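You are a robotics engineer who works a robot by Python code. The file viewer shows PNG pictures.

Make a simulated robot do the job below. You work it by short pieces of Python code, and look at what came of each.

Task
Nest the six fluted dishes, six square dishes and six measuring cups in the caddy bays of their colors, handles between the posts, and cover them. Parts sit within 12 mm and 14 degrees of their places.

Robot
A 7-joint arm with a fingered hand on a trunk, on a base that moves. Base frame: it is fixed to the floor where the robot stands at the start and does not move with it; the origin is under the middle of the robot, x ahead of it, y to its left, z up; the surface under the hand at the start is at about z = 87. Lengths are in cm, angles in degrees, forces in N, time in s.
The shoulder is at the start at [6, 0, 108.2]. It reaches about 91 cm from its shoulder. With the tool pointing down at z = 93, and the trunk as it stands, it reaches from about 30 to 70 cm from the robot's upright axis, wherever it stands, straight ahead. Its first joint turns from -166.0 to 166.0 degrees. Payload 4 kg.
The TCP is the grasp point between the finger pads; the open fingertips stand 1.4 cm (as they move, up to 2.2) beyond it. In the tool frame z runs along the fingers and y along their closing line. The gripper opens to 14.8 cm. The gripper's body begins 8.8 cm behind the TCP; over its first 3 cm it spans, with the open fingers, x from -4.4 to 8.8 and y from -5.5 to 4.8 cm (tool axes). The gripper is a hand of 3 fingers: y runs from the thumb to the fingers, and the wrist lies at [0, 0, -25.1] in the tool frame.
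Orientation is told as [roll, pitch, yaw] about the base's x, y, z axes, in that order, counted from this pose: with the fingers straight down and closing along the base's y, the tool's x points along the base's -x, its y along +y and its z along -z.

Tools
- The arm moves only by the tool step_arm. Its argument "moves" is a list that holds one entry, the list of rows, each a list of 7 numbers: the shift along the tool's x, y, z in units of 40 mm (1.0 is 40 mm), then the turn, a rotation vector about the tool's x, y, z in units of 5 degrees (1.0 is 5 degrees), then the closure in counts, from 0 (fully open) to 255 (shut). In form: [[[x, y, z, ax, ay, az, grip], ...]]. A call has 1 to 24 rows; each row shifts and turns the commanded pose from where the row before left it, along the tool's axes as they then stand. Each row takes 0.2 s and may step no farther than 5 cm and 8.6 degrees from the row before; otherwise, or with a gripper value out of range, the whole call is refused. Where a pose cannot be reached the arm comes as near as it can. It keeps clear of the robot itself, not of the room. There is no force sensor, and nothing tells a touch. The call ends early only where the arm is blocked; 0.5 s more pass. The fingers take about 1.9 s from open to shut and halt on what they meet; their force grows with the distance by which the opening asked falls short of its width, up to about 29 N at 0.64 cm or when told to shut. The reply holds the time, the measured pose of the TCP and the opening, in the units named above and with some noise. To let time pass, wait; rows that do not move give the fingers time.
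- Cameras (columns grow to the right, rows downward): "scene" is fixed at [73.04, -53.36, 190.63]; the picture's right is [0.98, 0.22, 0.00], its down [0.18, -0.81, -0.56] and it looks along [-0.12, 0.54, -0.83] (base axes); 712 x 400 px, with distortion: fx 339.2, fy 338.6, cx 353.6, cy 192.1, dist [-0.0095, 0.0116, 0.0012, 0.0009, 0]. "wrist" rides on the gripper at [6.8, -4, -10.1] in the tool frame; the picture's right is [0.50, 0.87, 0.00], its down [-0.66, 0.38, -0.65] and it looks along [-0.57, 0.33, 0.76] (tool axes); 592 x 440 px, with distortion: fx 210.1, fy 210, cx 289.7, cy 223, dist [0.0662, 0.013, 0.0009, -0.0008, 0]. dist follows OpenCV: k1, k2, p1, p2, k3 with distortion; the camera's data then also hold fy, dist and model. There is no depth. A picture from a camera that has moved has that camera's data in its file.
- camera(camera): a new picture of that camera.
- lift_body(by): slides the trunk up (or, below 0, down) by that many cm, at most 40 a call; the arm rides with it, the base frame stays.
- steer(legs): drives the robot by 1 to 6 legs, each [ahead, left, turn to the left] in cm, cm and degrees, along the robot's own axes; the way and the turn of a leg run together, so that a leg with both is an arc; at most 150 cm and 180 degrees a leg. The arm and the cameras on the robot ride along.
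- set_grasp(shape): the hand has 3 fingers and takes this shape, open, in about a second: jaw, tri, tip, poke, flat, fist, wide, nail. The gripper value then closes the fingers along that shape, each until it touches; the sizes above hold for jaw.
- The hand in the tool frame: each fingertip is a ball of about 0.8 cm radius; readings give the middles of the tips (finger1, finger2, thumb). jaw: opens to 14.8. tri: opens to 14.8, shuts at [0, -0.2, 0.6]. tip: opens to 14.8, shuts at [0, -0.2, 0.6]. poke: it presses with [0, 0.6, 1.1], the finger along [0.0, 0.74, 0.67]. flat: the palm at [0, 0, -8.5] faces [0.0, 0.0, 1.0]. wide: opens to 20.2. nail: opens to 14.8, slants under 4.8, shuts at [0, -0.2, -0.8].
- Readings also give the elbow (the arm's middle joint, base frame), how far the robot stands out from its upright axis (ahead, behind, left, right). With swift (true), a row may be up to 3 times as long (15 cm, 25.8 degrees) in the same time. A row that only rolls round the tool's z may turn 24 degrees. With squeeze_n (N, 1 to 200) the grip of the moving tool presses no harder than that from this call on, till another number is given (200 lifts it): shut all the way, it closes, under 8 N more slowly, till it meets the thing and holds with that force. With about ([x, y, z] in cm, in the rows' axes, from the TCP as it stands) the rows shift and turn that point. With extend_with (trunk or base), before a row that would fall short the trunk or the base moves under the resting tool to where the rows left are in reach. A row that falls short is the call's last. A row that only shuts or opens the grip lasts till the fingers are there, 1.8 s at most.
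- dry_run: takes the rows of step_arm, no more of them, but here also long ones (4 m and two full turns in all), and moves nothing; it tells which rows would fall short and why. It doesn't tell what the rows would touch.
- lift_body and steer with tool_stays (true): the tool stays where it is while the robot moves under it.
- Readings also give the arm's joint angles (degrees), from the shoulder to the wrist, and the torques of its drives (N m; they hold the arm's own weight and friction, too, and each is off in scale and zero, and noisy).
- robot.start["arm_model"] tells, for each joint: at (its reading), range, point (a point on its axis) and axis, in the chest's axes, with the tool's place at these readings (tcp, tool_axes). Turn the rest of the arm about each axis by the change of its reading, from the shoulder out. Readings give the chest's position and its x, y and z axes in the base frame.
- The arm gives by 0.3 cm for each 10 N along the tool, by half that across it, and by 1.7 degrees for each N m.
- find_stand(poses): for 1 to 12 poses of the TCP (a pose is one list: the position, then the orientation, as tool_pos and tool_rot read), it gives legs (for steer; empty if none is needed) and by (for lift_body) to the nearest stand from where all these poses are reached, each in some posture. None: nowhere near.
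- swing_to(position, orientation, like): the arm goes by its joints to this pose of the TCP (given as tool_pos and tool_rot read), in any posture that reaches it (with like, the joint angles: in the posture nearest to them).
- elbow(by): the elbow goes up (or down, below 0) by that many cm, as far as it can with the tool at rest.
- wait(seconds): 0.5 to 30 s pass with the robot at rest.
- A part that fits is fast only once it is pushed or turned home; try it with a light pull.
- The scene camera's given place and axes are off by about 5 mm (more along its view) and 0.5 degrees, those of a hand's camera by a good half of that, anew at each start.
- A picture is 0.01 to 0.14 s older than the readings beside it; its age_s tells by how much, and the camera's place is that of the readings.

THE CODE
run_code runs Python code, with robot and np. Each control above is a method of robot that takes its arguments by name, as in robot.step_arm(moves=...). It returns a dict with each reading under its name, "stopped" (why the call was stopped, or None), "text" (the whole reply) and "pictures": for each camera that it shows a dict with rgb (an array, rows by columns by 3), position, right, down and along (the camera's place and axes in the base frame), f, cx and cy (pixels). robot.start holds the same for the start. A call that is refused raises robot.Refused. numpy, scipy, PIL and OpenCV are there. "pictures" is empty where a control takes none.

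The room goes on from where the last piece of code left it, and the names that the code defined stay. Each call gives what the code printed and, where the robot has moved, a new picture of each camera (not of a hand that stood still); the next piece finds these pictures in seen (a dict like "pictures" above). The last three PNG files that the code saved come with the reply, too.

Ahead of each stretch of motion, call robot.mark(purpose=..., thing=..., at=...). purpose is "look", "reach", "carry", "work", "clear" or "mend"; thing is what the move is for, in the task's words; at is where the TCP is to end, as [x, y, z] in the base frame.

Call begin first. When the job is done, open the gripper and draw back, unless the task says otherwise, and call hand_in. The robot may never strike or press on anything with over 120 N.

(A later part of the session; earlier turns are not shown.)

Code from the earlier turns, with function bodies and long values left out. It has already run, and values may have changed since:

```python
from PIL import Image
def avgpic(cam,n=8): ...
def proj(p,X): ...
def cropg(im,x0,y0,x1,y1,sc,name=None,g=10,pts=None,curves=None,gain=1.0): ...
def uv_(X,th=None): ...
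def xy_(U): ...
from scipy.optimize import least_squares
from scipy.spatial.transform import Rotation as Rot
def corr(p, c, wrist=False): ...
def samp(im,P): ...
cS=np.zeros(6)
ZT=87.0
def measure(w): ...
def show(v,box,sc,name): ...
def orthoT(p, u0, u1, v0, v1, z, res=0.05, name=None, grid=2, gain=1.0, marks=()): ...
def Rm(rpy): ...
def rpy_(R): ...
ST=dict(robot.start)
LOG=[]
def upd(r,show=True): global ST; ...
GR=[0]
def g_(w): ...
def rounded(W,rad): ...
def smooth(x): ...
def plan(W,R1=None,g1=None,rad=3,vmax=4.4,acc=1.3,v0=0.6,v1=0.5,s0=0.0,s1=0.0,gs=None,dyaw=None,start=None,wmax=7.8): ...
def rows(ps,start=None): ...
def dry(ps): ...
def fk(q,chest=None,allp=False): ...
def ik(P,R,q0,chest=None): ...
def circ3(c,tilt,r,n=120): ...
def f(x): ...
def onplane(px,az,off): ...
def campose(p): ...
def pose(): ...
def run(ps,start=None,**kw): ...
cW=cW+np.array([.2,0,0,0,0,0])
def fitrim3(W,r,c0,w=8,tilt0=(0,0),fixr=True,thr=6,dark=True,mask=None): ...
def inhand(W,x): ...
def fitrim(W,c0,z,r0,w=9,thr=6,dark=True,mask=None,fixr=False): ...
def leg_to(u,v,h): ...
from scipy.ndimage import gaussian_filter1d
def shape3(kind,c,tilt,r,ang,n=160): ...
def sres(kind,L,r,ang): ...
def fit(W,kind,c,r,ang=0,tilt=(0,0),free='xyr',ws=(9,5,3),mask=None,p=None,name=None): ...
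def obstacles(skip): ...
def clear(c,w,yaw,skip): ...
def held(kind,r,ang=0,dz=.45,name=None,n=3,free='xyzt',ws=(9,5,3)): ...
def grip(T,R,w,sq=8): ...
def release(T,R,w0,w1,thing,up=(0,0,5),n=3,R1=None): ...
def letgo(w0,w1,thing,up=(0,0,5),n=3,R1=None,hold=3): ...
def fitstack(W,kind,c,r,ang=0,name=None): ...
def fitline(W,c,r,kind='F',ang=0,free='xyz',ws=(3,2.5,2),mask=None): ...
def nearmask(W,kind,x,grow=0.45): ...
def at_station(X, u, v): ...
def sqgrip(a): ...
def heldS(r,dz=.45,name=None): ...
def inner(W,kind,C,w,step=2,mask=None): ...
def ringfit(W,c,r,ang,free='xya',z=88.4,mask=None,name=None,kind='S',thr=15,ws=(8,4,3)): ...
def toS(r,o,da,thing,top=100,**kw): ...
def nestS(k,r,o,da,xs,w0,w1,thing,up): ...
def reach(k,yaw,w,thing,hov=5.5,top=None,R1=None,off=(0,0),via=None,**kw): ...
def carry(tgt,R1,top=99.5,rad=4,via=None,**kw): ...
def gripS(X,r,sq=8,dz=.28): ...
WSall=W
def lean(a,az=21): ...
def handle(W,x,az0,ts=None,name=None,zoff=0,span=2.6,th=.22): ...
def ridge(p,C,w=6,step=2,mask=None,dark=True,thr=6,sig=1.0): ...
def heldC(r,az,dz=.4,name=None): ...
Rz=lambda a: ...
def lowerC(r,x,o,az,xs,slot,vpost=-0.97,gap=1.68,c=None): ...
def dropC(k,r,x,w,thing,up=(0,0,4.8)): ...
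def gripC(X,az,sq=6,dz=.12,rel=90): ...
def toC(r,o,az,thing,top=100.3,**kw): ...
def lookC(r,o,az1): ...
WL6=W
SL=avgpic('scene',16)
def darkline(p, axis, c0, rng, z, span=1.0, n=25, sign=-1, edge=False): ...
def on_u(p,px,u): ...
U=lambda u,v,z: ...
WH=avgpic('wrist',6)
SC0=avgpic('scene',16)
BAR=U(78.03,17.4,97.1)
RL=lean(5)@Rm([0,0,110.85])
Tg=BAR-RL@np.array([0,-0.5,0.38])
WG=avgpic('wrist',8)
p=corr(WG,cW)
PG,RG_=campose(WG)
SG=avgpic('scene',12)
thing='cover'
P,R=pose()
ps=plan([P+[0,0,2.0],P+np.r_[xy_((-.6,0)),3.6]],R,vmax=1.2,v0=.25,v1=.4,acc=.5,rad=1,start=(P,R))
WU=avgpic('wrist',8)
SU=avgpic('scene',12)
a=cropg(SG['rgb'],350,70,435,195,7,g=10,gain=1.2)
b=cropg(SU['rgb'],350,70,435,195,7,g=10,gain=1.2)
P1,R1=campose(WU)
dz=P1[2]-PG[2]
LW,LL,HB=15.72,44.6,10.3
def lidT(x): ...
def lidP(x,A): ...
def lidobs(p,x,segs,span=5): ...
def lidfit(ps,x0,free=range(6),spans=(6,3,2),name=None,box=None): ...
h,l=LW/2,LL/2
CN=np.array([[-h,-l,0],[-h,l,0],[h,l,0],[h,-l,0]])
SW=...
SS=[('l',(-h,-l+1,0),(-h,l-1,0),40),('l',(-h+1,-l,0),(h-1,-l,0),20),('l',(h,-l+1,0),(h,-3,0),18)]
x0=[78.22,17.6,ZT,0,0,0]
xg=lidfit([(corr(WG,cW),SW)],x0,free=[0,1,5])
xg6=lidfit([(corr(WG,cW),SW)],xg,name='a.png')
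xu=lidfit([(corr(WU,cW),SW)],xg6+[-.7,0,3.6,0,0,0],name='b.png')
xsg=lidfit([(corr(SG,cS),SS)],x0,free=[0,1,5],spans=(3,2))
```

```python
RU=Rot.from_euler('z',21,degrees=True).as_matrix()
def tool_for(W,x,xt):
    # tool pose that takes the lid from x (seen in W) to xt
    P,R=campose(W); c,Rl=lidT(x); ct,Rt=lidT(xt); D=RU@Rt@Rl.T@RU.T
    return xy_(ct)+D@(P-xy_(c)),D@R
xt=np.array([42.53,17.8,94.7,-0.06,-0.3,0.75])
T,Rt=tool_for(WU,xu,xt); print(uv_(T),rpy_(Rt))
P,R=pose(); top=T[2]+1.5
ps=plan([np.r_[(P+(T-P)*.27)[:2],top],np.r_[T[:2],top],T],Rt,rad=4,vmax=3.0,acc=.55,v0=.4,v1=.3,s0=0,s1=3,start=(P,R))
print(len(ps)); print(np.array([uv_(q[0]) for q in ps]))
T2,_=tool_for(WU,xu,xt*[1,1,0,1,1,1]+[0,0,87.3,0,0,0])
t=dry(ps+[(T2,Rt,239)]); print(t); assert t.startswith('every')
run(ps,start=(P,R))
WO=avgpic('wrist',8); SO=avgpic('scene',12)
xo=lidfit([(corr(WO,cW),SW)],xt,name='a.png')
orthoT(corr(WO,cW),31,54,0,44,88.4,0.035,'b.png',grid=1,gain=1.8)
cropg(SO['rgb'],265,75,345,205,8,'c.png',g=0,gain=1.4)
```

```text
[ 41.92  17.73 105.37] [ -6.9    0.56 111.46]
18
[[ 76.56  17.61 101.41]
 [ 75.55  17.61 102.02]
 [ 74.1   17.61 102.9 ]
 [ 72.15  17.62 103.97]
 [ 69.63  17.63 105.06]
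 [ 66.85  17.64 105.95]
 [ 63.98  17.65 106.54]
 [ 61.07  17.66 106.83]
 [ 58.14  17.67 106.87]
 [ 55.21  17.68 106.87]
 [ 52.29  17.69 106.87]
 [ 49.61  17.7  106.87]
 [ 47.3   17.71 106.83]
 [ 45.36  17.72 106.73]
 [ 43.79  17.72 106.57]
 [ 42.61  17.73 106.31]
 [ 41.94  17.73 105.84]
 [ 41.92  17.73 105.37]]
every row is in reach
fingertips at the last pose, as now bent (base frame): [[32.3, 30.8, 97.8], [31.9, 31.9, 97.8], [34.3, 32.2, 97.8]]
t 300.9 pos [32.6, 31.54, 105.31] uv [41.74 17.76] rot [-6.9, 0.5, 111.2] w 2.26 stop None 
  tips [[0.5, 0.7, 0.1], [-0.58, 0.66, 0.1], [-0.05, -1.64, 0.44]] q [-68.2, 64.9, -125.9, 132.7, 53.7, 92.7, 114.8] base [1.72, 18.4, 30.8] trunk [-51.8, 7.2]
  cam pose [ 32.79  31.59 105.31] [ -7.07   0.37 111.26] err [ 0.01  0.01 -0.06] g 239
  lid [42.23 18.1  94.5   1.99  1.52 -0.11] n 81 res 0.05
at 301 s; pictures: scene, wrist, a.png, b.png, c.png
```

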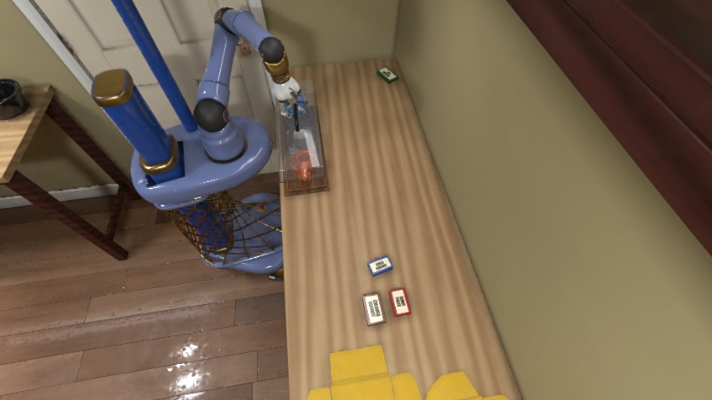

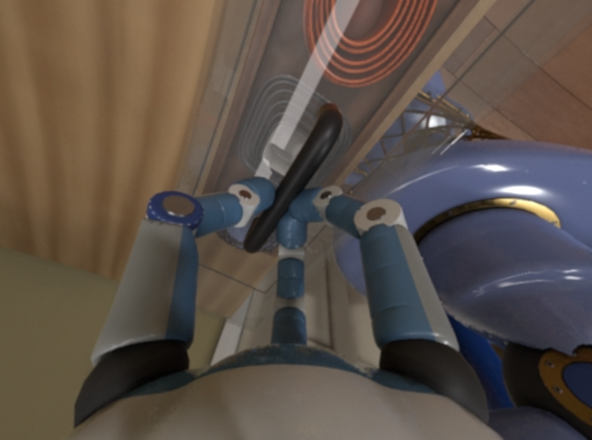

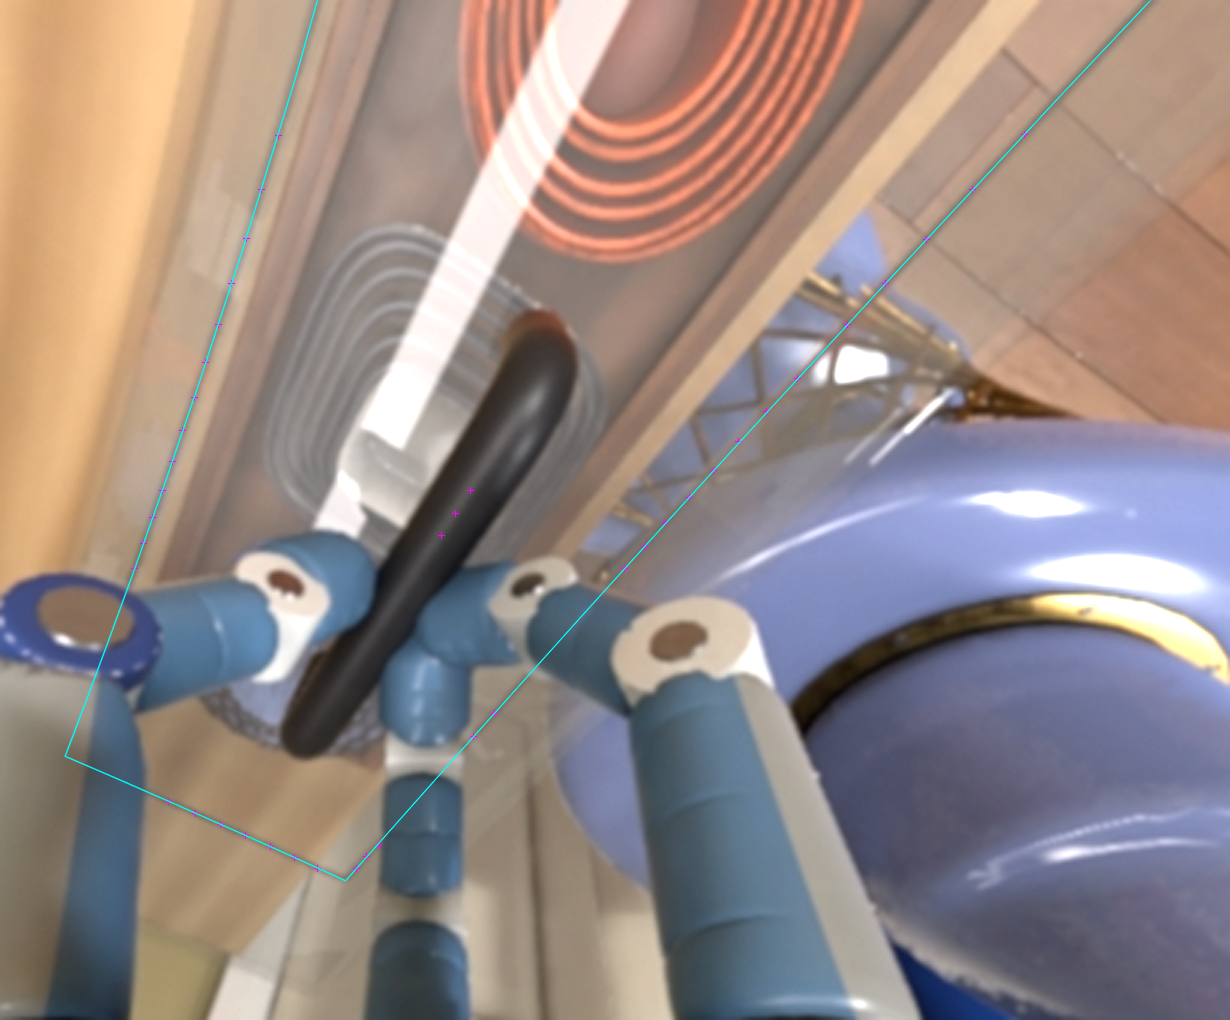

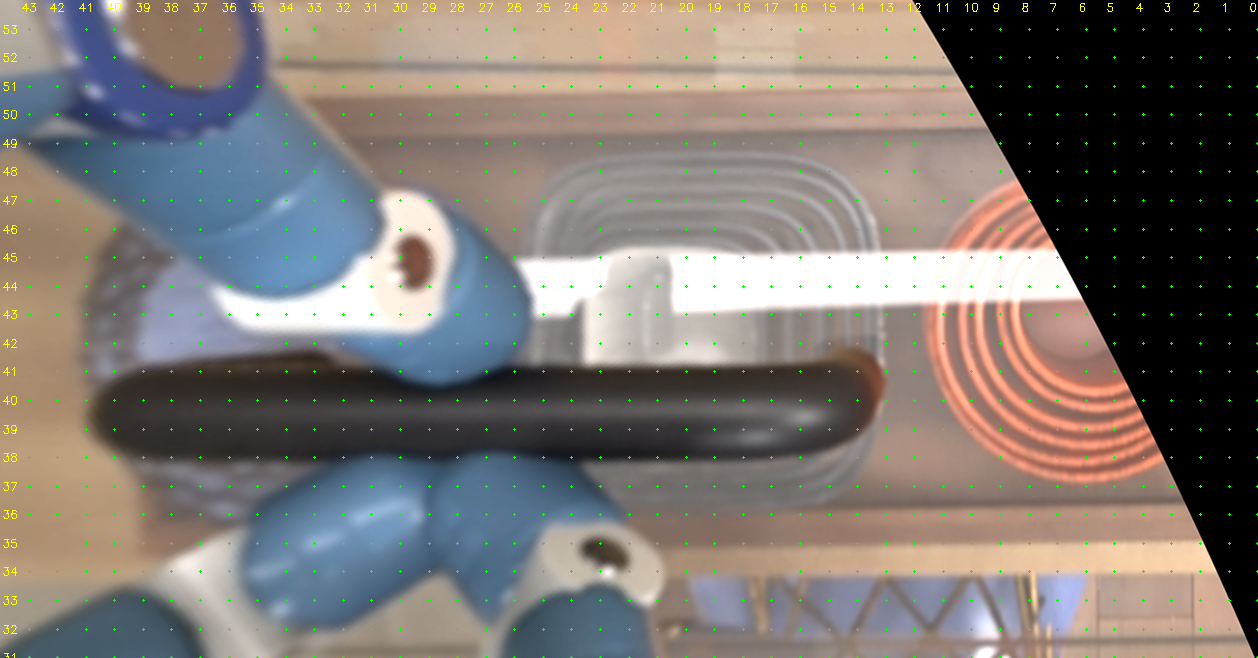

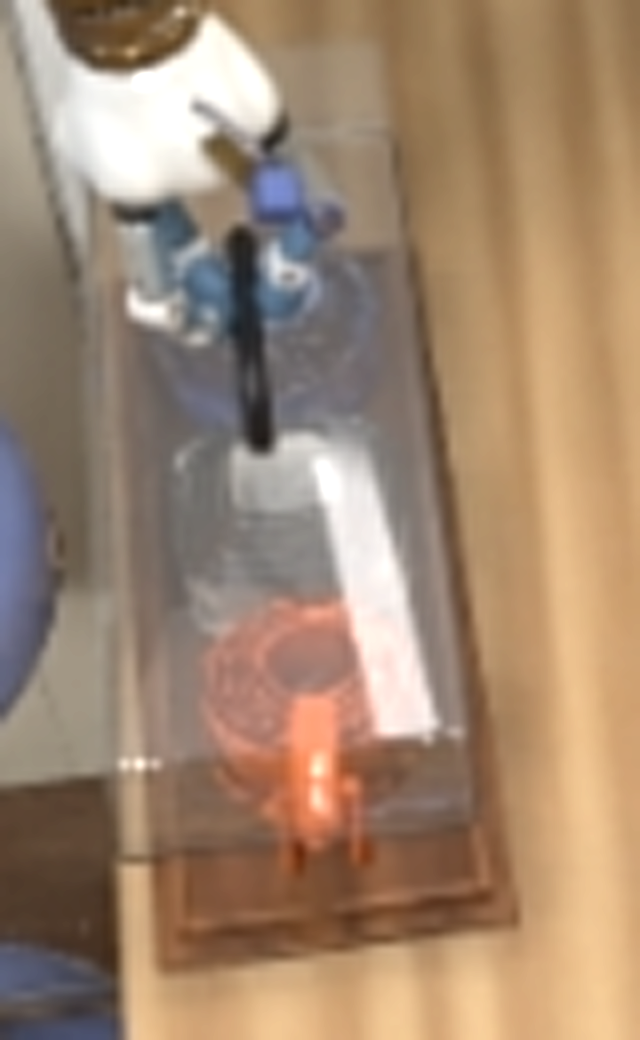

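```python
def caddy(W,name=None):
    p=corr(W,cW); print('  cam',uv_(p['position']))
    k1=darkline(p,0,34.45,(3,19),87.45,span=.55,edge=True,sign=-1)
    k2=darkline(p,0,51.0,(11,28),87.45,span=.5,edge=True,sign=1)
    k3=darkline(p,1,39.2,(35.3,36.8),88.4,span=1.2,n=6,edge=True,sign=1)
    k4=darkline(p,0,32.9,(2,19),ZT,span=.7,edge=True,sign=1)
    if name: orthoT(p,31,54,26,44,88.4,0.02,name,grid=.5 if 0 else 1,gain=2)
    print('  caddy u at 17.5: %.2f width %.2f'%((np.polyval(k1,17.5)+np.polyval(k2,17.5))/2,np.polyval(k2,17.5)-np.polyval(k1,17.5)))
caddy(WO,'a.png')
SS2=[('l',(-h,-l+1,0),(-h,-12,0),10),('l',(-h+.7,-l,0),(-4,-l,0),8),('l',(4,-l,0),(h-1,-l,0),6),('l',(h,-l+1,0),(h,l-1,0),30),('l',(3,l,0),(h-1,l,0),6)]
xso=lidfit([(corr(SO,cS),SS2)],xo-xg6+xsg,free=[0,1,5],spans=(2,1.5),name='b.png',box=(265,75,345,205))
p=corr(SC0,cS); print('scene caddy')
darkline(p,1,-5.6,(36,50),ZT,span=1.2,edge=True,sign=-1); darkline(p,1,39.0,(47.7,49.2),88.4,span=1.2,n=6,edge=True,sign=1)
darkline(p,0,51,(-4,37),87.45,span=.8,edge=True,sign=1); darkline(p,0,34.5,(-4,37),87.45,span=.8,edge=True,sign=-1)
p=corr(WSall,cW); print('WSall'); darkline(p,1,39.0,(34.5,36.5),88.4,span=1,n=8,edge=True,sign=1)
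p=corr(WL6,cW); print('WL6'); darkline(p,1,-5.2,(39,50),87.45,span=.45,n=12,edge=True,sign=-1)
p=corr(WH,cW); print('WH'); darkline(p,1,39.0,(45,49),88.4,span=1,n=8,edge=True,sign=1)
```

```text
cam [ 44.53  10.81 116.08]
   u=34.62 at 11.0  slope -0.83 deg  n 25 res 0.007
   u=51.06 at 19.5  slope -0.91 deg  n 25 res 0.009
   v=39.13 at 36.0  slope 1.64 deg  n 6 res 0.020
   u=33.26 at 10.5  slope -0.64 deg  n 21 res 0.011
  caddy u at 17.5: 42.81 width 16.56
  lid [42.52 17.81 94.51  2.05  1.82  0.37] n 51 res 0.14
scene caddy
   v=-5.74 at 43.0  slope 1.72 deg  n 25 res 0.073
   v=38.96 at 48.5  slope 5.12 deg  n 6 res 0.056
   u=51.00 at 16.5  slope -1.02 deg  n 25 res 0.083
   u=34.41 at 16.5  slope -1.10 deg  n 25 res 0.085
WSall
   v=39.08 at 35.5  slope 4.29 deg  n 8 res 0.033
WL6
   v=-5.25 at 44.5  slope 0.87 deg  n 12 res 0.009
WH
   v=38.86 at 47.0  slope -7.20 deg  n 7 res 0.071
at 301 s; pictures: a.png, b.png
```

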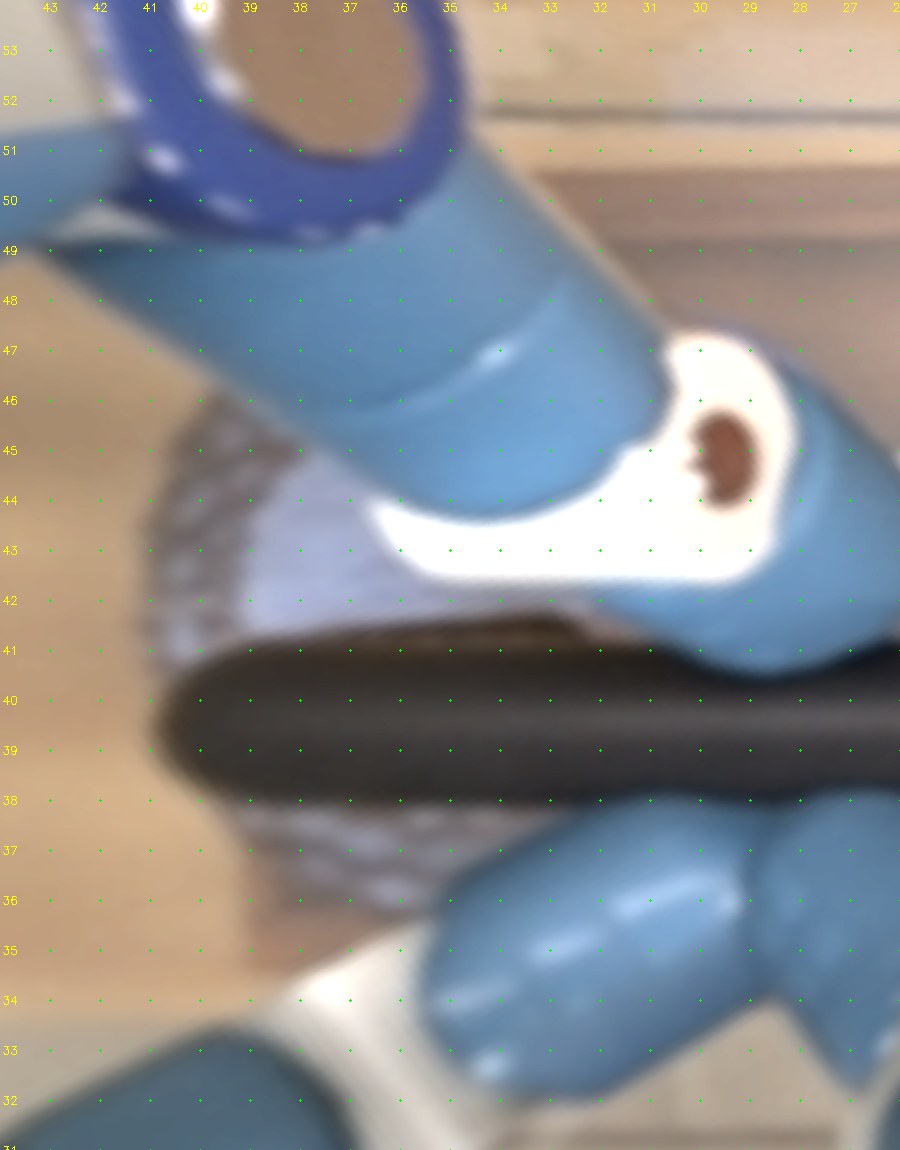

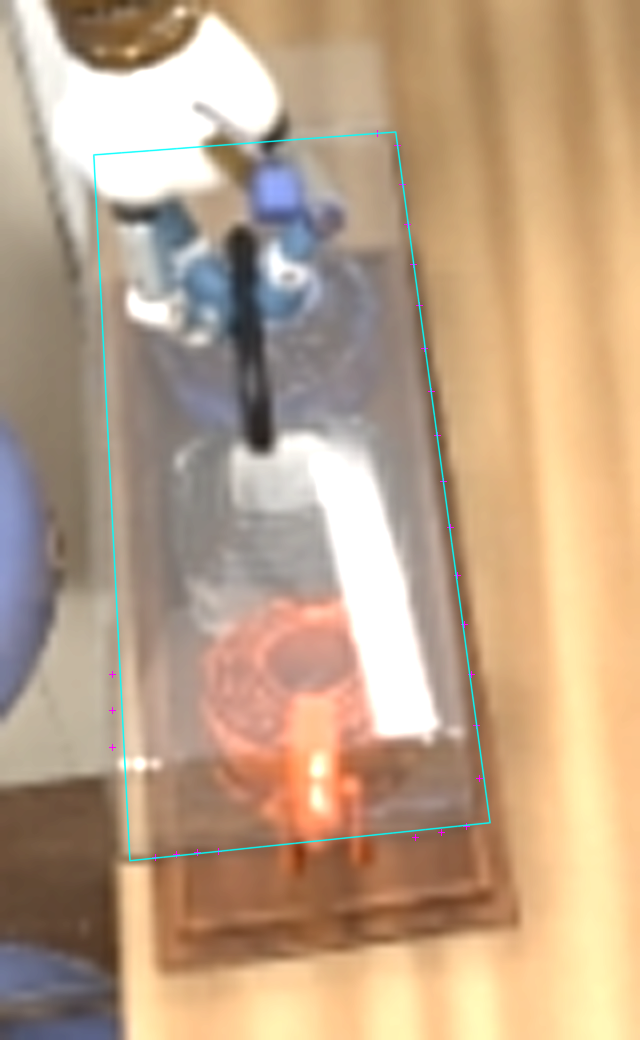

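```python
xt=np.array([42.82,17.44,89.35,-0.25,0.2,0.87])
T,Rt=tool_for(WO,xo,xt); print(uv_(T),rpy_(Rt))
P,R=pose()
ps=plan([T+[0,0,3.6],T],Rt,rad=1,vmax=1.4,acc=.6,v0=.5,v1=.3,s0=0,s1=2.8,start=(P,R))
print(np.array([uv_(q[0]) for q in ps]))
t=dry(ps+[(T-[0,0,2.3],Rt,239)]); print(t); assert t.startswith('every')
run(ps,start=(P,R))
WP=avgpic('wrist',8); SP=avgpic('scene',12)
SW2=SW
xp=lidfit([(corr(WP,cW),SW2)],xt,name='a.png',spans=(4,2.5,2))
caddy(WP)
orthoT(corr(WP,cW),31,54,0,44,88.4,0.035,'b.png',grid=1,gain=1.8)
cropg(SP['rgb'],265,85,345,205,8,'c.png',g=0,gain=1.4)
```

```text
[ 42.27  17.49 100.16] [ -8.38   2.61 112.21]
[[ 42.07  17.64 104.67]
 [ 42.21  17.54 103.59]
 [ 42.27  17.5  102.37]
 [ 42.27  17.49 101.31]
 [ 42.27  17.49 100.58]
 [ 42.27  17.49 100.16]]
every row is in reach
fingertips at the last pose, as now bent (base frame): [[32.7, 30.7, 97.8], [32.3, 31.7, 97.7], [34.7, 32.1, 97.8]]
t 302.6 pos [33.25, 31.48, 100.17] uv [42.32 17.47] rot [-8.2, 2.8, 112.3] w 2.25 stop None 
  tips [[0.5, 0.7, 0.1], [-0.58, 0.66, 0.1], [-0.05, -1.64, 0.44]] q [-69.3, 68.9, -119.2, 139.2, 61.0, 85.8, 112.1] base [1.72, 18.4, 30.8] trunk [-51.8, 7.2]
  cam pose [ 33.13  31.44 100.19] [ -8.19   2.88 112.26] err [-0.07 -0.04  0.04] g 239
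  lid [42.66 17.52 89.38  0.06  0.63  0.93] n 80 res 0.05
  cam [ 44.7   11.07 111.31]
   u=34.17 at 11.0  slope 1.56 deg  n 25 res 0.121
   u=51.12 at 19.5  slope -0.92 deg  n 25 res 0.009
   v=39.59 at 36.0  slope 38.26 deg  n 6 res 0.217
   u=32.96 at 10.5  slope -0.54 deg  n 20 res 0.012
  caddy u at 17.5: 42.75 width 16.80
at 303 s; pictures: scene, wrist, a.png, b.png, c.png
```

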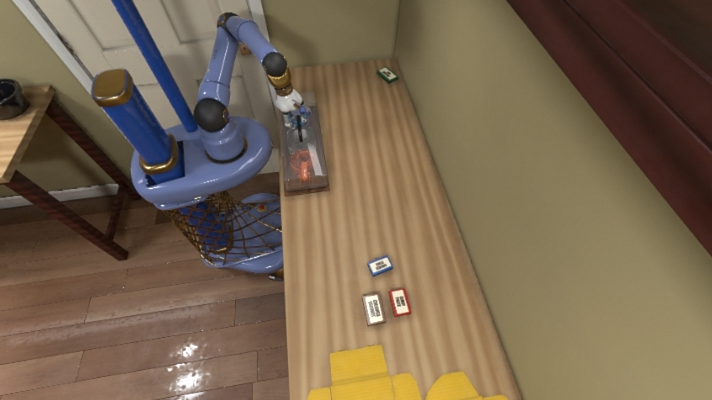

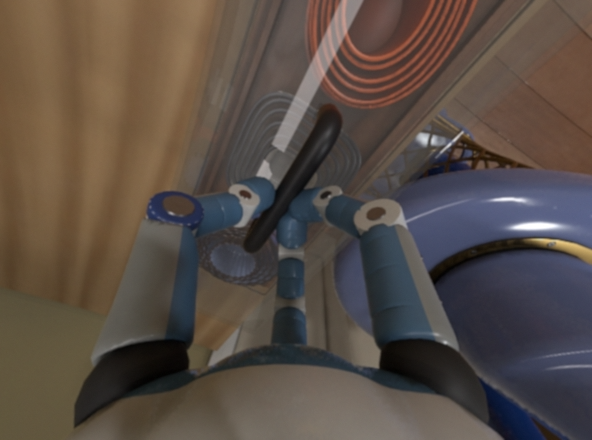

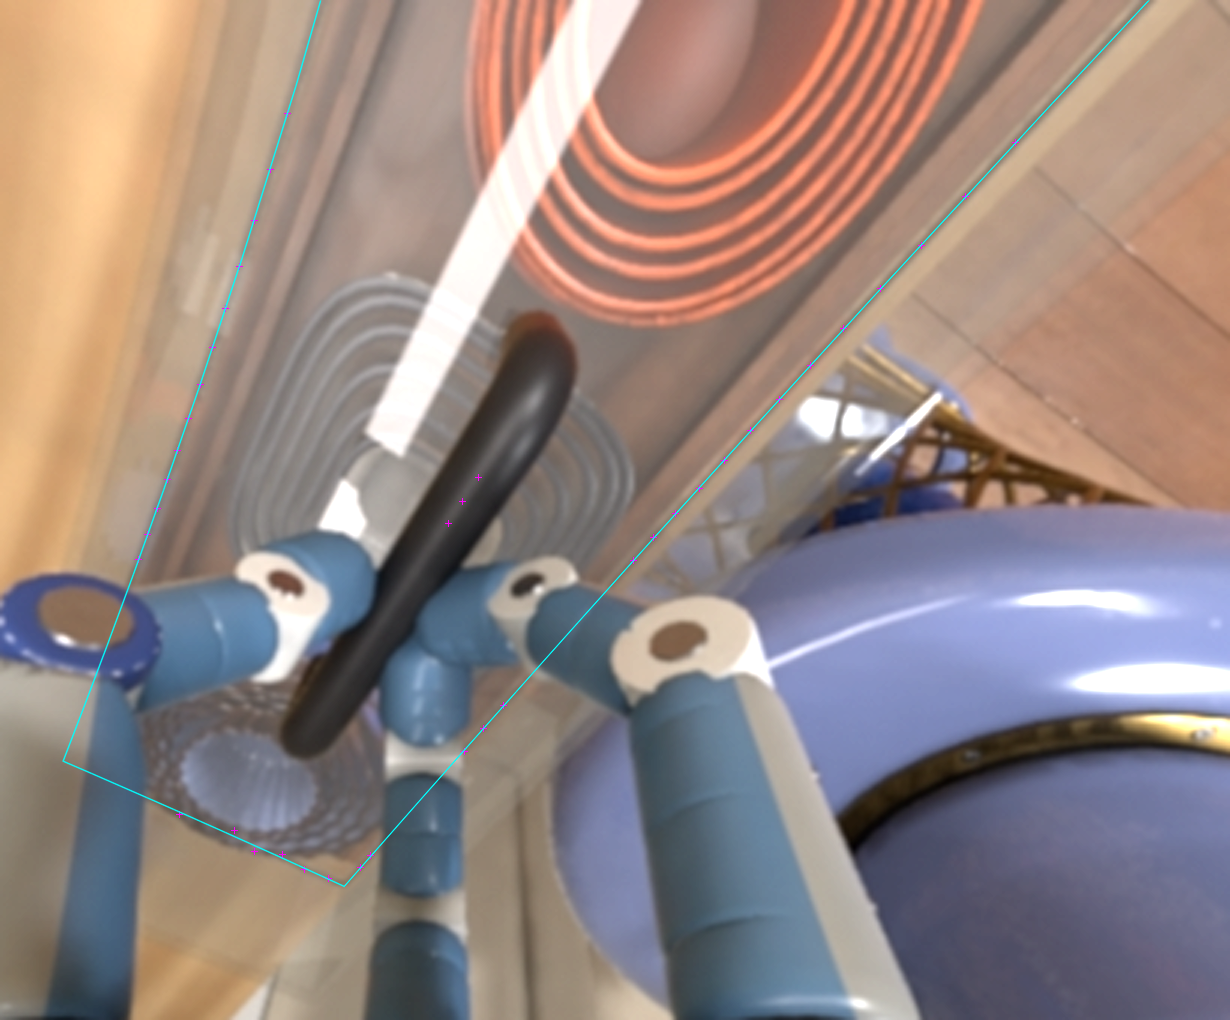

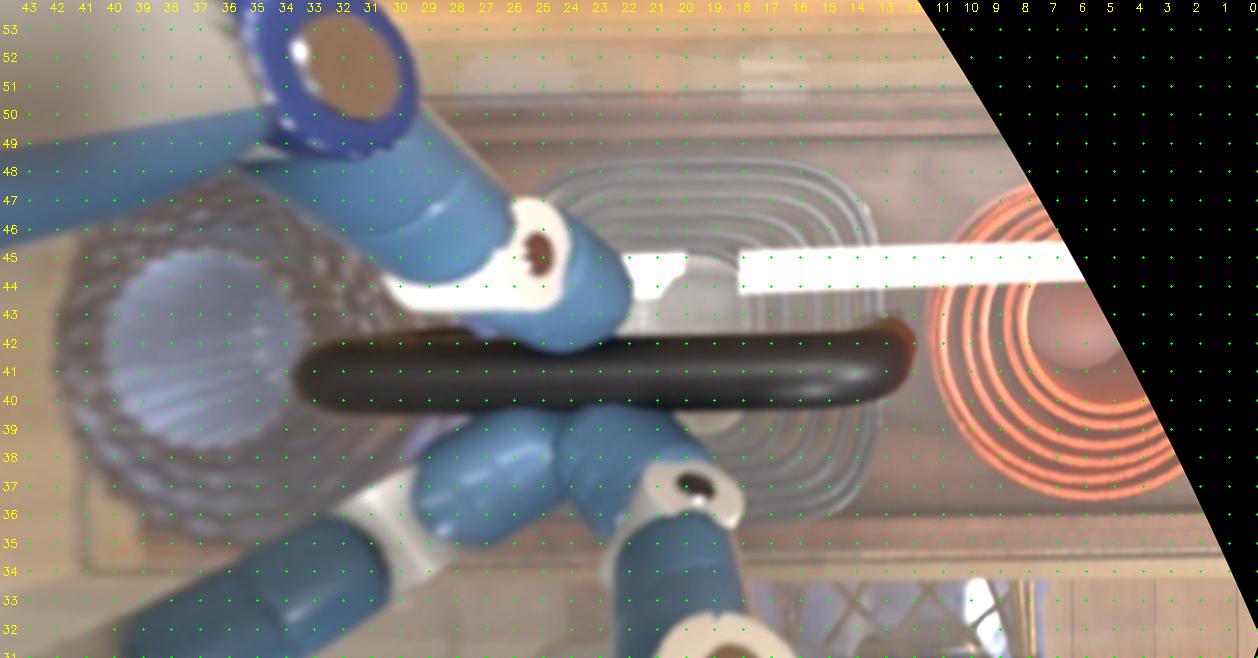

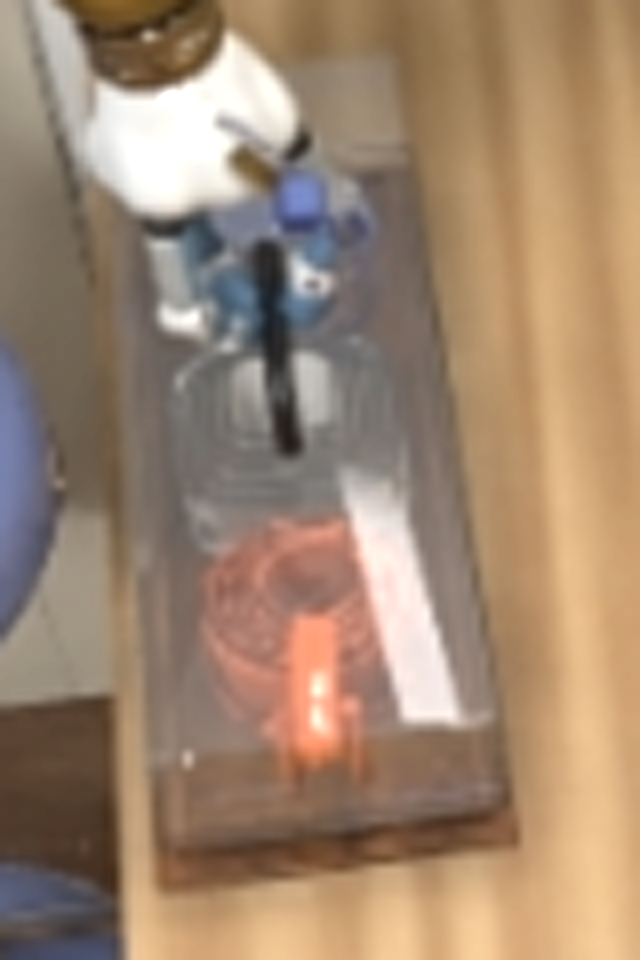

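```python
xt=np.array([42.56,17.48,87.38,-0.06,0.2,0.88])
T,Rt=tool_for(WP,xp,xt); print(uv_(T),rpy_(Rt))
P,R=pose()
ps=[(T+[0,0,d],Rt,239) for d in (1.55,1.05,.6,.25,0)]
run(ps,start=(P,R))
WQ=avgpic('wrist',8); SQ=avgpic('scene',12)
xq=lidfit([(corr(WQ,cW),SW)],xt+[0,0,.07,0,0,0],name='a.png',spans=(2.5,2,1.5))
caddy(WQ)
orthoT(corr(WQ,cW),31,54,0,44,87.45,0.035,'b.png',grid=1,gain=1.8)
cropg(SQ['rgb'],265,85,345,205,8,'c.png',g=0,gain=1.4)
print(ST['joint torques'],LOG[-2]['joint torques'])
```

```text
[42.01 17.46 98.19] [ -8.61   3.01 112.19]
t 303.8 pos [32.91, 31.44, 98.48] uv [41.99 17.56] rot [-8.7, 3.0, 112.3] w 2.26 stop None 
  tips [[0.5, 0.7, 0.1], [-0.58, 0.66, 0.1], [-0.05, -1.64, 0.44]] q [-69.3, 70.5, -117.2, 141.6, 64.1, 84.4, 110.7] base [1.72, 18.39, 30.8] trunk [-51.8, 7.2]
  cam pose [32.93 31.5  98.44] [ -8.68   2.98 112.26] err [-0.03  0.14  0.25] g 239
  lid [42.63 17.11 87.56  0.65 -0.12  0.73] n 74 res 0.09
  cam [ 44.44  11.22 109.59]
   u=34.32 at 11.0  slope -0.78 deg  n 23 res 0.007
   u=50.82 at 19.5  slope -0.94 deg  n 24 res 0.011
   v=39.53 at 36.0  slope -3.05 deg  n 6 res 0.348
   u=32.98 at 10.5  slope -0.52 deg  n 19 res 0.020
  caddy u at 17.5: 42.54 width 16.62
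[0.18, -10.7, -5.57, -3.44, 0.62, 0.05, -0.01] [-0.35, -10.1, -6.99, -4.56, 0.48, -0.15, 0.08]
at 304 s; pictures: scene, wrist, a.png, b.png, c.png
```

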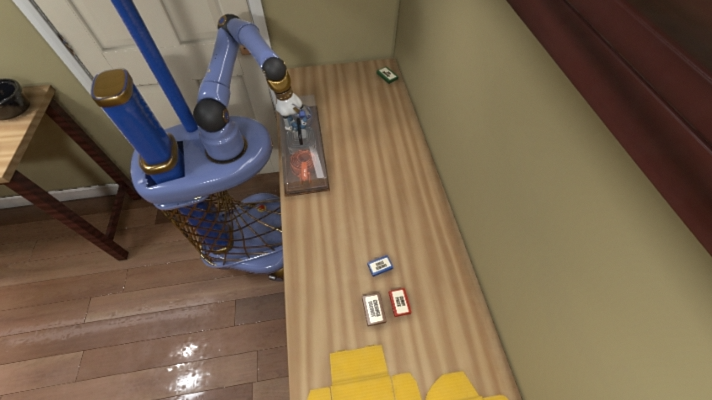

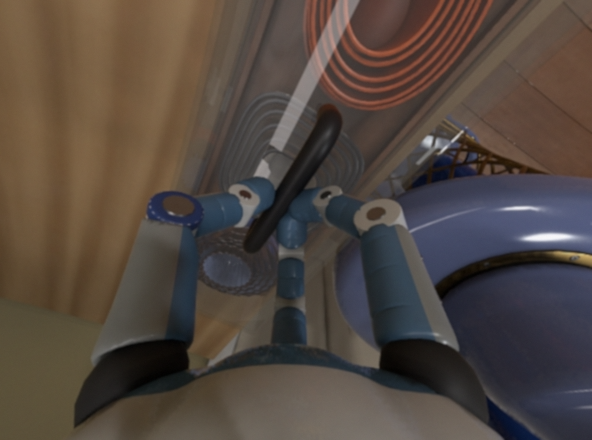

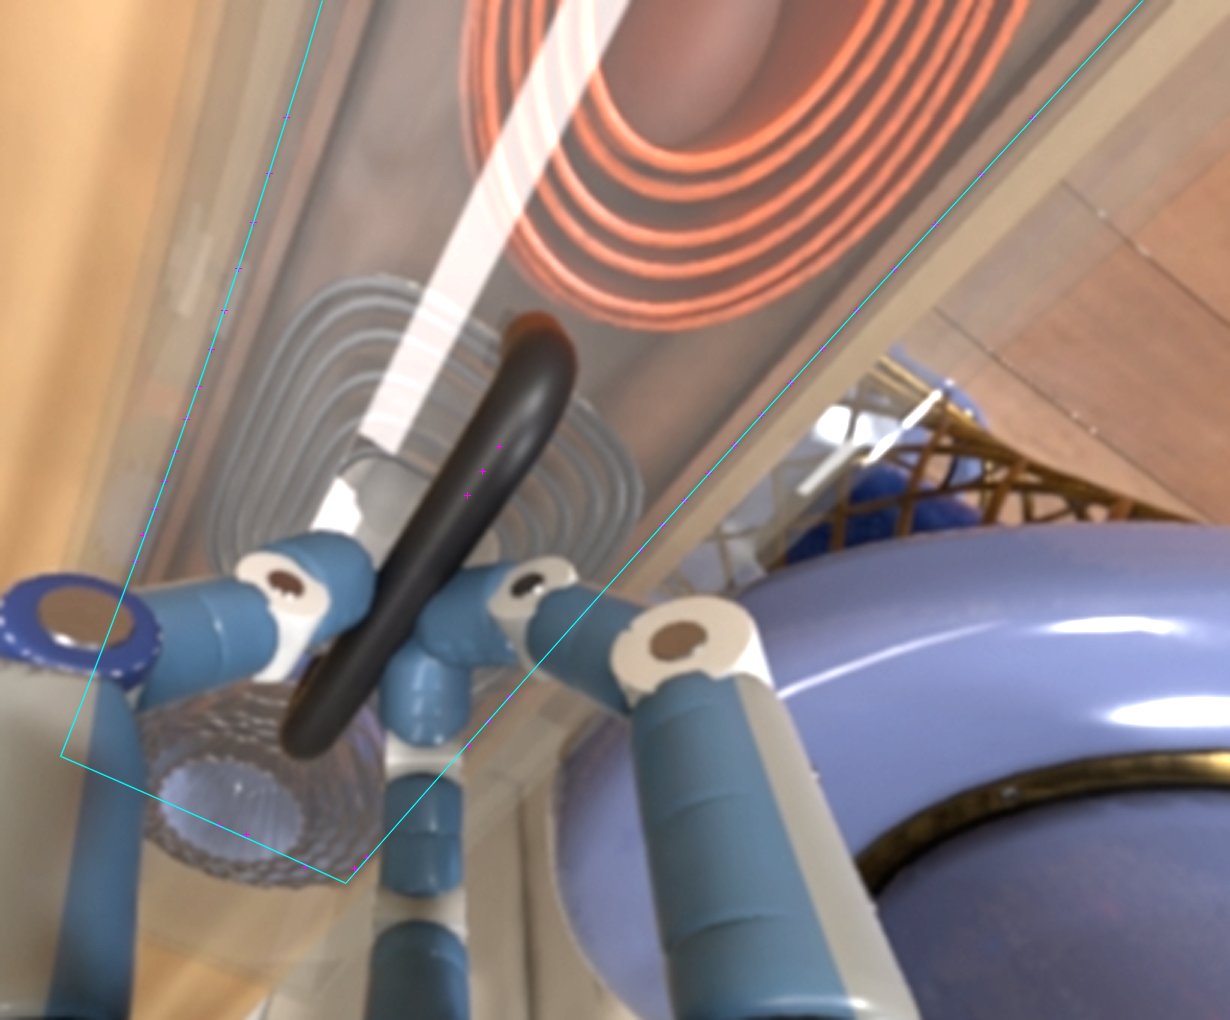

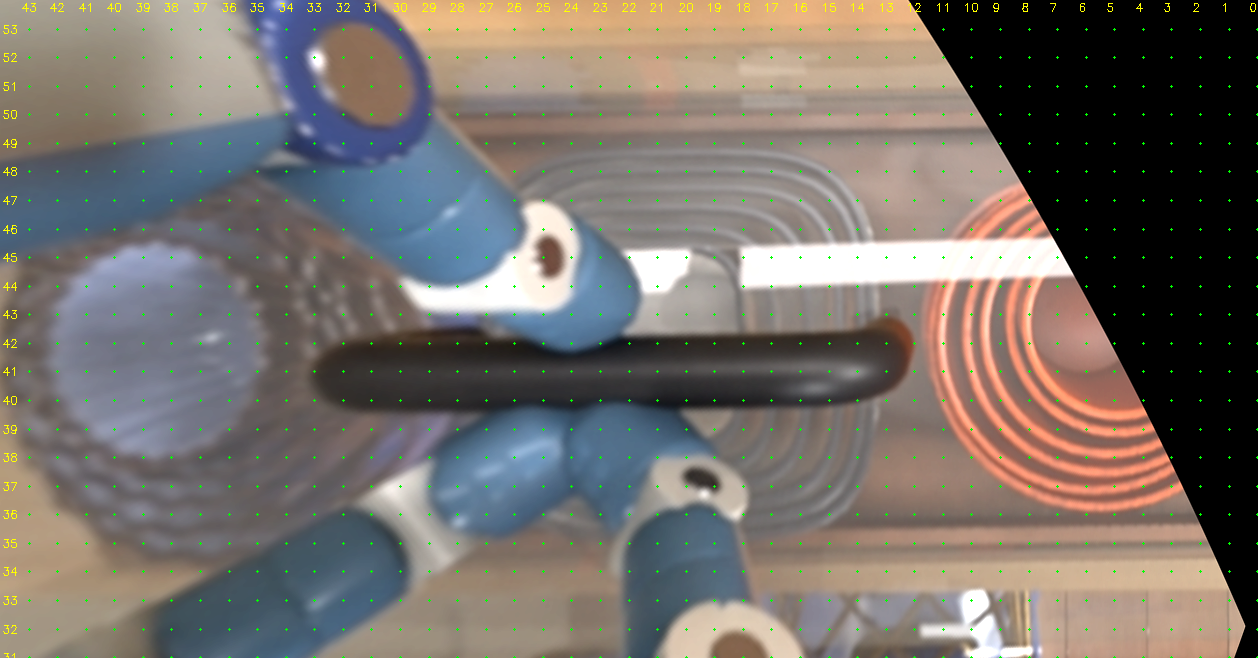

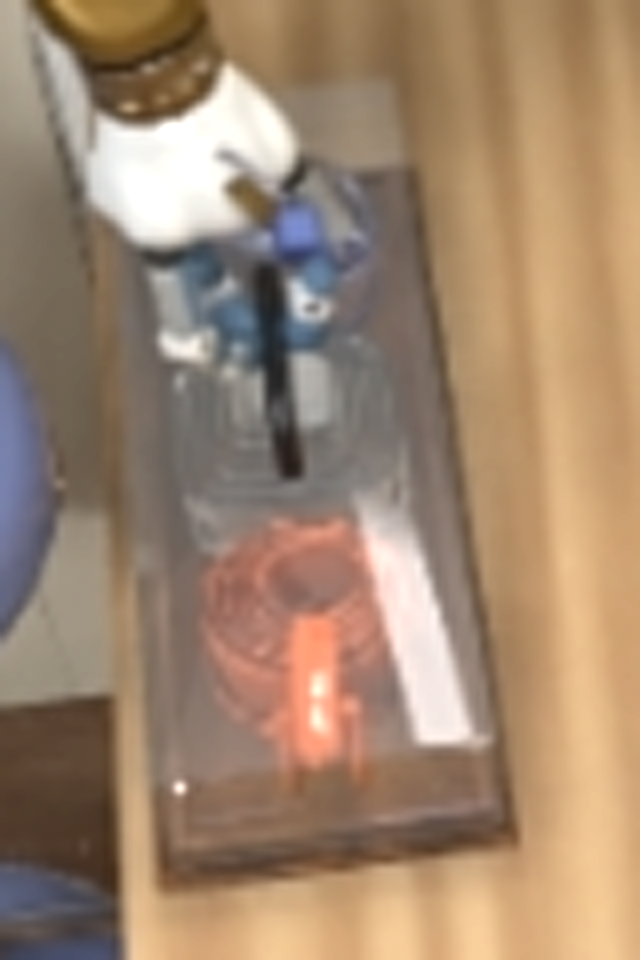

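```python
P,R=pose(); Tend=P+np.r_[xy_((1.5,0)),14.0]; Rend=lean(3)@Rm([0,0,112])
robot.mark(purpose='clear',thing='cover',at=[float(a) for a in Tend])
ps=[(P,R,g_(w_)) for w_ in (1.9,3.0,4.2,5.0,5.0)]; GR[0]=g_(5.0)
ps+=plan([P+[0,0,5],Tend],Rend,g_(14.8),start=(P,R),vmax=2.6,v0=.4,acc=.8,s0=3.5,gs=(3.5,0),rad=2)
t=dry(ps); print(t); assert t.startswith('every')
run(ps,start=(P,R))
WE=avgpic('wrist',8); SE=avgpic('scene',16)
cropg(SE['rgb'],265,85,345,205,8,'c.png',g=0,gain=1.4)
orthoT(corr(WE,cW),31,54,-5,44,87.5,0.038,'b.png',grid=1,gain=1.8)
cropg(WE['rgb'],150,0,500,300,3,'a.png',g=0,gain=1.6)
```

```text
every row is in reach
fingertips at the last pose, as now bent (base frame): [[33.9, 31.2, 112.1], [33.5, 32.2, 112.1], [36.0, 32.5, 111.9]]
t 308.1 pos [34.36, 31.92, 112.37] uv [43.52 17.49] rot [-3.2, 0.0, 112.0] w 11.72 stop None 
  tips [[6.11, 3.57, 0.58], [-6.11, 3.52, 0.64], [0.03, -7.09, 0.57]] q [-66.7, 55.3, -126.3, 117.4, 45.0, 98.1, 122.3] base [1.72, 18.4, 30.8] trunk [-51.8, 7.2]
  cam pose [ 34.42  31.82 112.29] [ -3.31   0.1  111.97] err [ 0.09 -0.21 -0.15] g 0
at 308 s; pictures: scene, wrist, c.png, b.png, a.png
```

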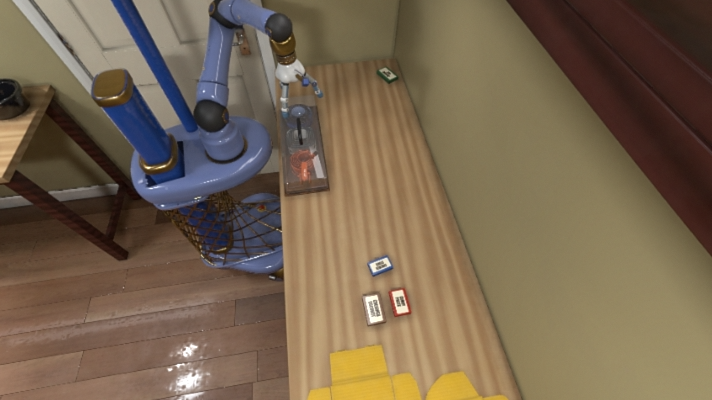

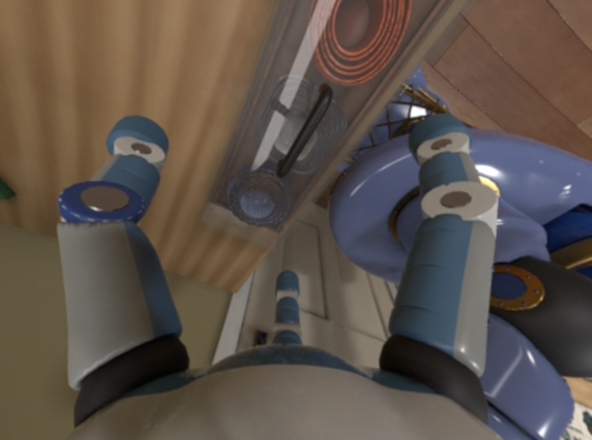

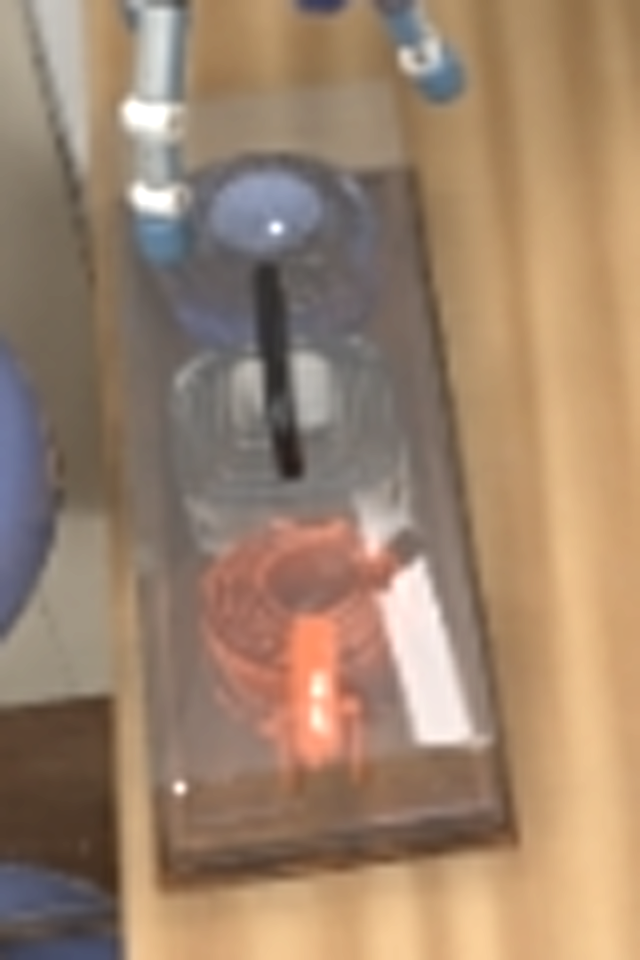

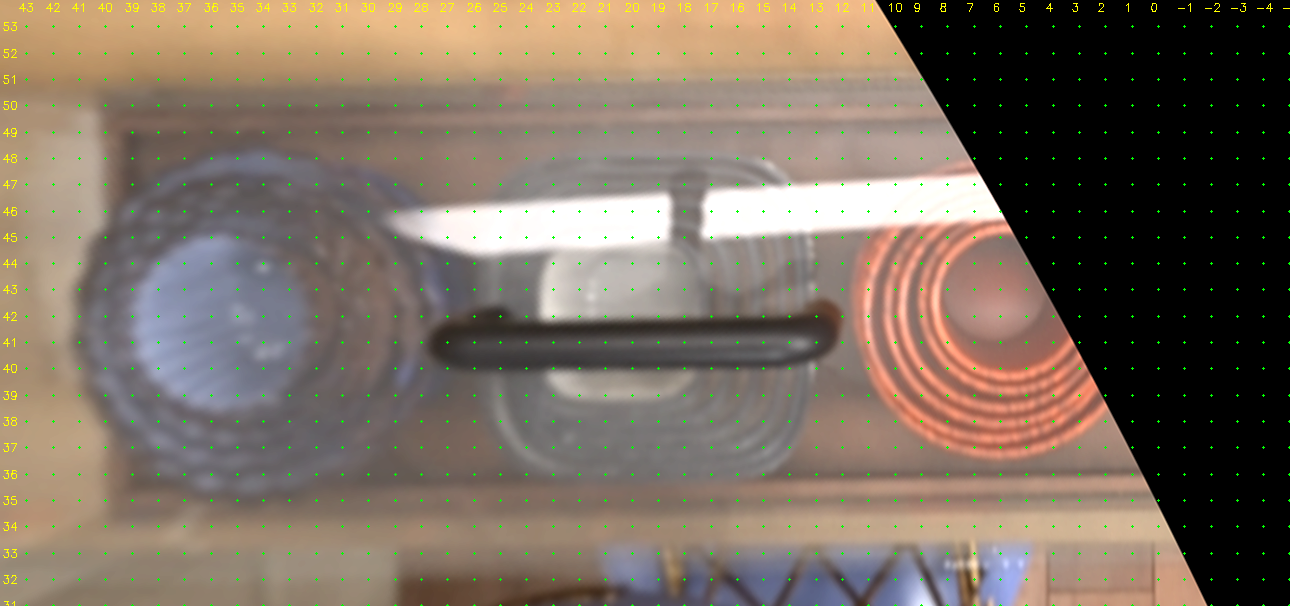

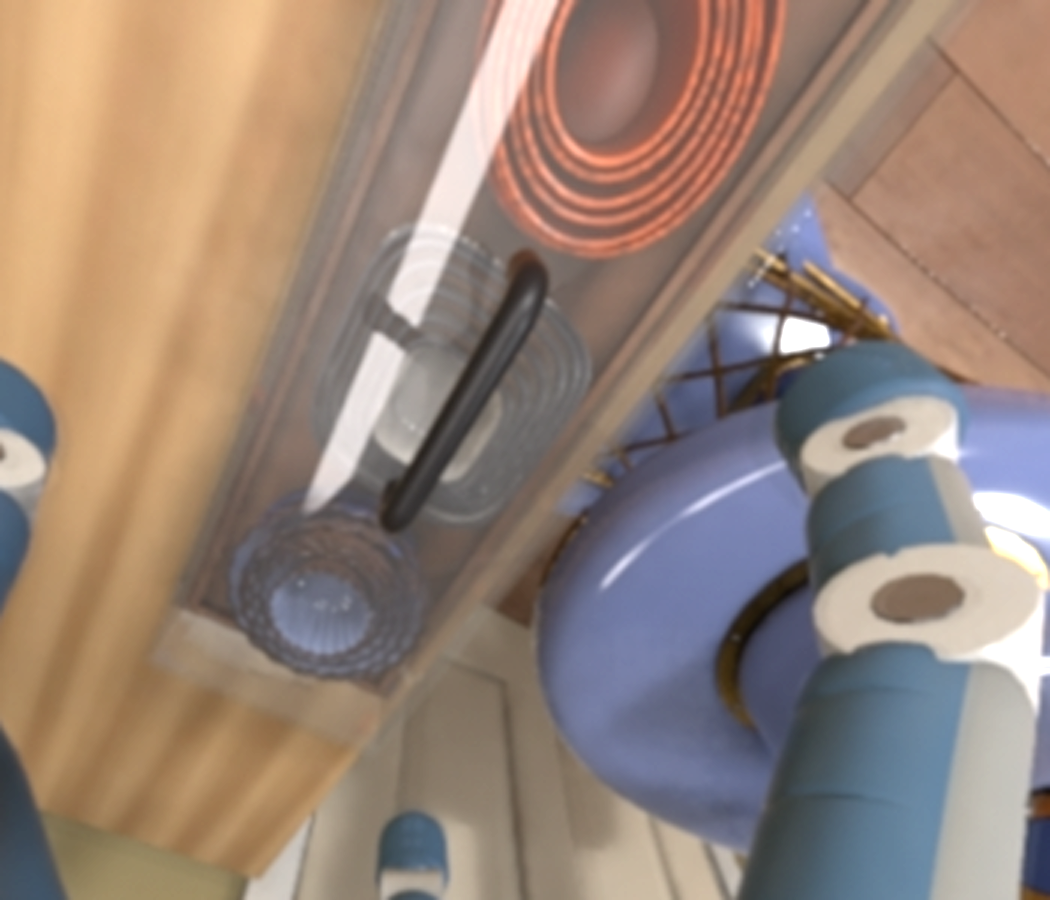

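```python
def box(x,H=6.7):
    B=np.concatenate([np.linspace(a,b,12) for a,b in zip(CN,np.roll(CN,-1,0))]); return lidP(x,B),lidP(x,B*[.985,.995,1]+[0,0,H]),lidP(x,[[0,-5,6.7],[0,-5,9.3],[0,-4,10.3],[0,4,10.3],[0,5,9.3],[0,5,6.7]])
pS=corr(SE,cS); pL=corr(SL,cS)
a=cropg(SL['rgb'],350,80,435,195,7,g=0,gain=1.3,curves=[proj(pL,c) for c in box([78.35,17.22,ZT,0,0,0])])
b=cropg(SE['rgb'],265,85,345,200,7,g=0,gain=1.4,curves=[proj(pS,c) for c in box([42.7,17.22,87.5,0,0,.95])])
Image.fromarray(np.hstack([a,b])).save('a.png')
pW=corr(WE,cW)
cropg(WE['rgb'],170,0,480,270,4,'b.png',g=0,gain=1.6,curves=[proj(pW,c[((c-pW['position'])@pW['along'])>12]) for c in box([42.65,17.5,87.5,0,0,.85])])
S0=robot.start['pictures']['scene']['rgb']
Image.fromarray(np.hstack([cropg(S0,260,50,530,400,2,g=0),cropg(SE['rgb'],260,50,530,400,2,g=0)])).save('c.png')
```

```text
at 308 s; pictures: a.png, b.png, c.png
```

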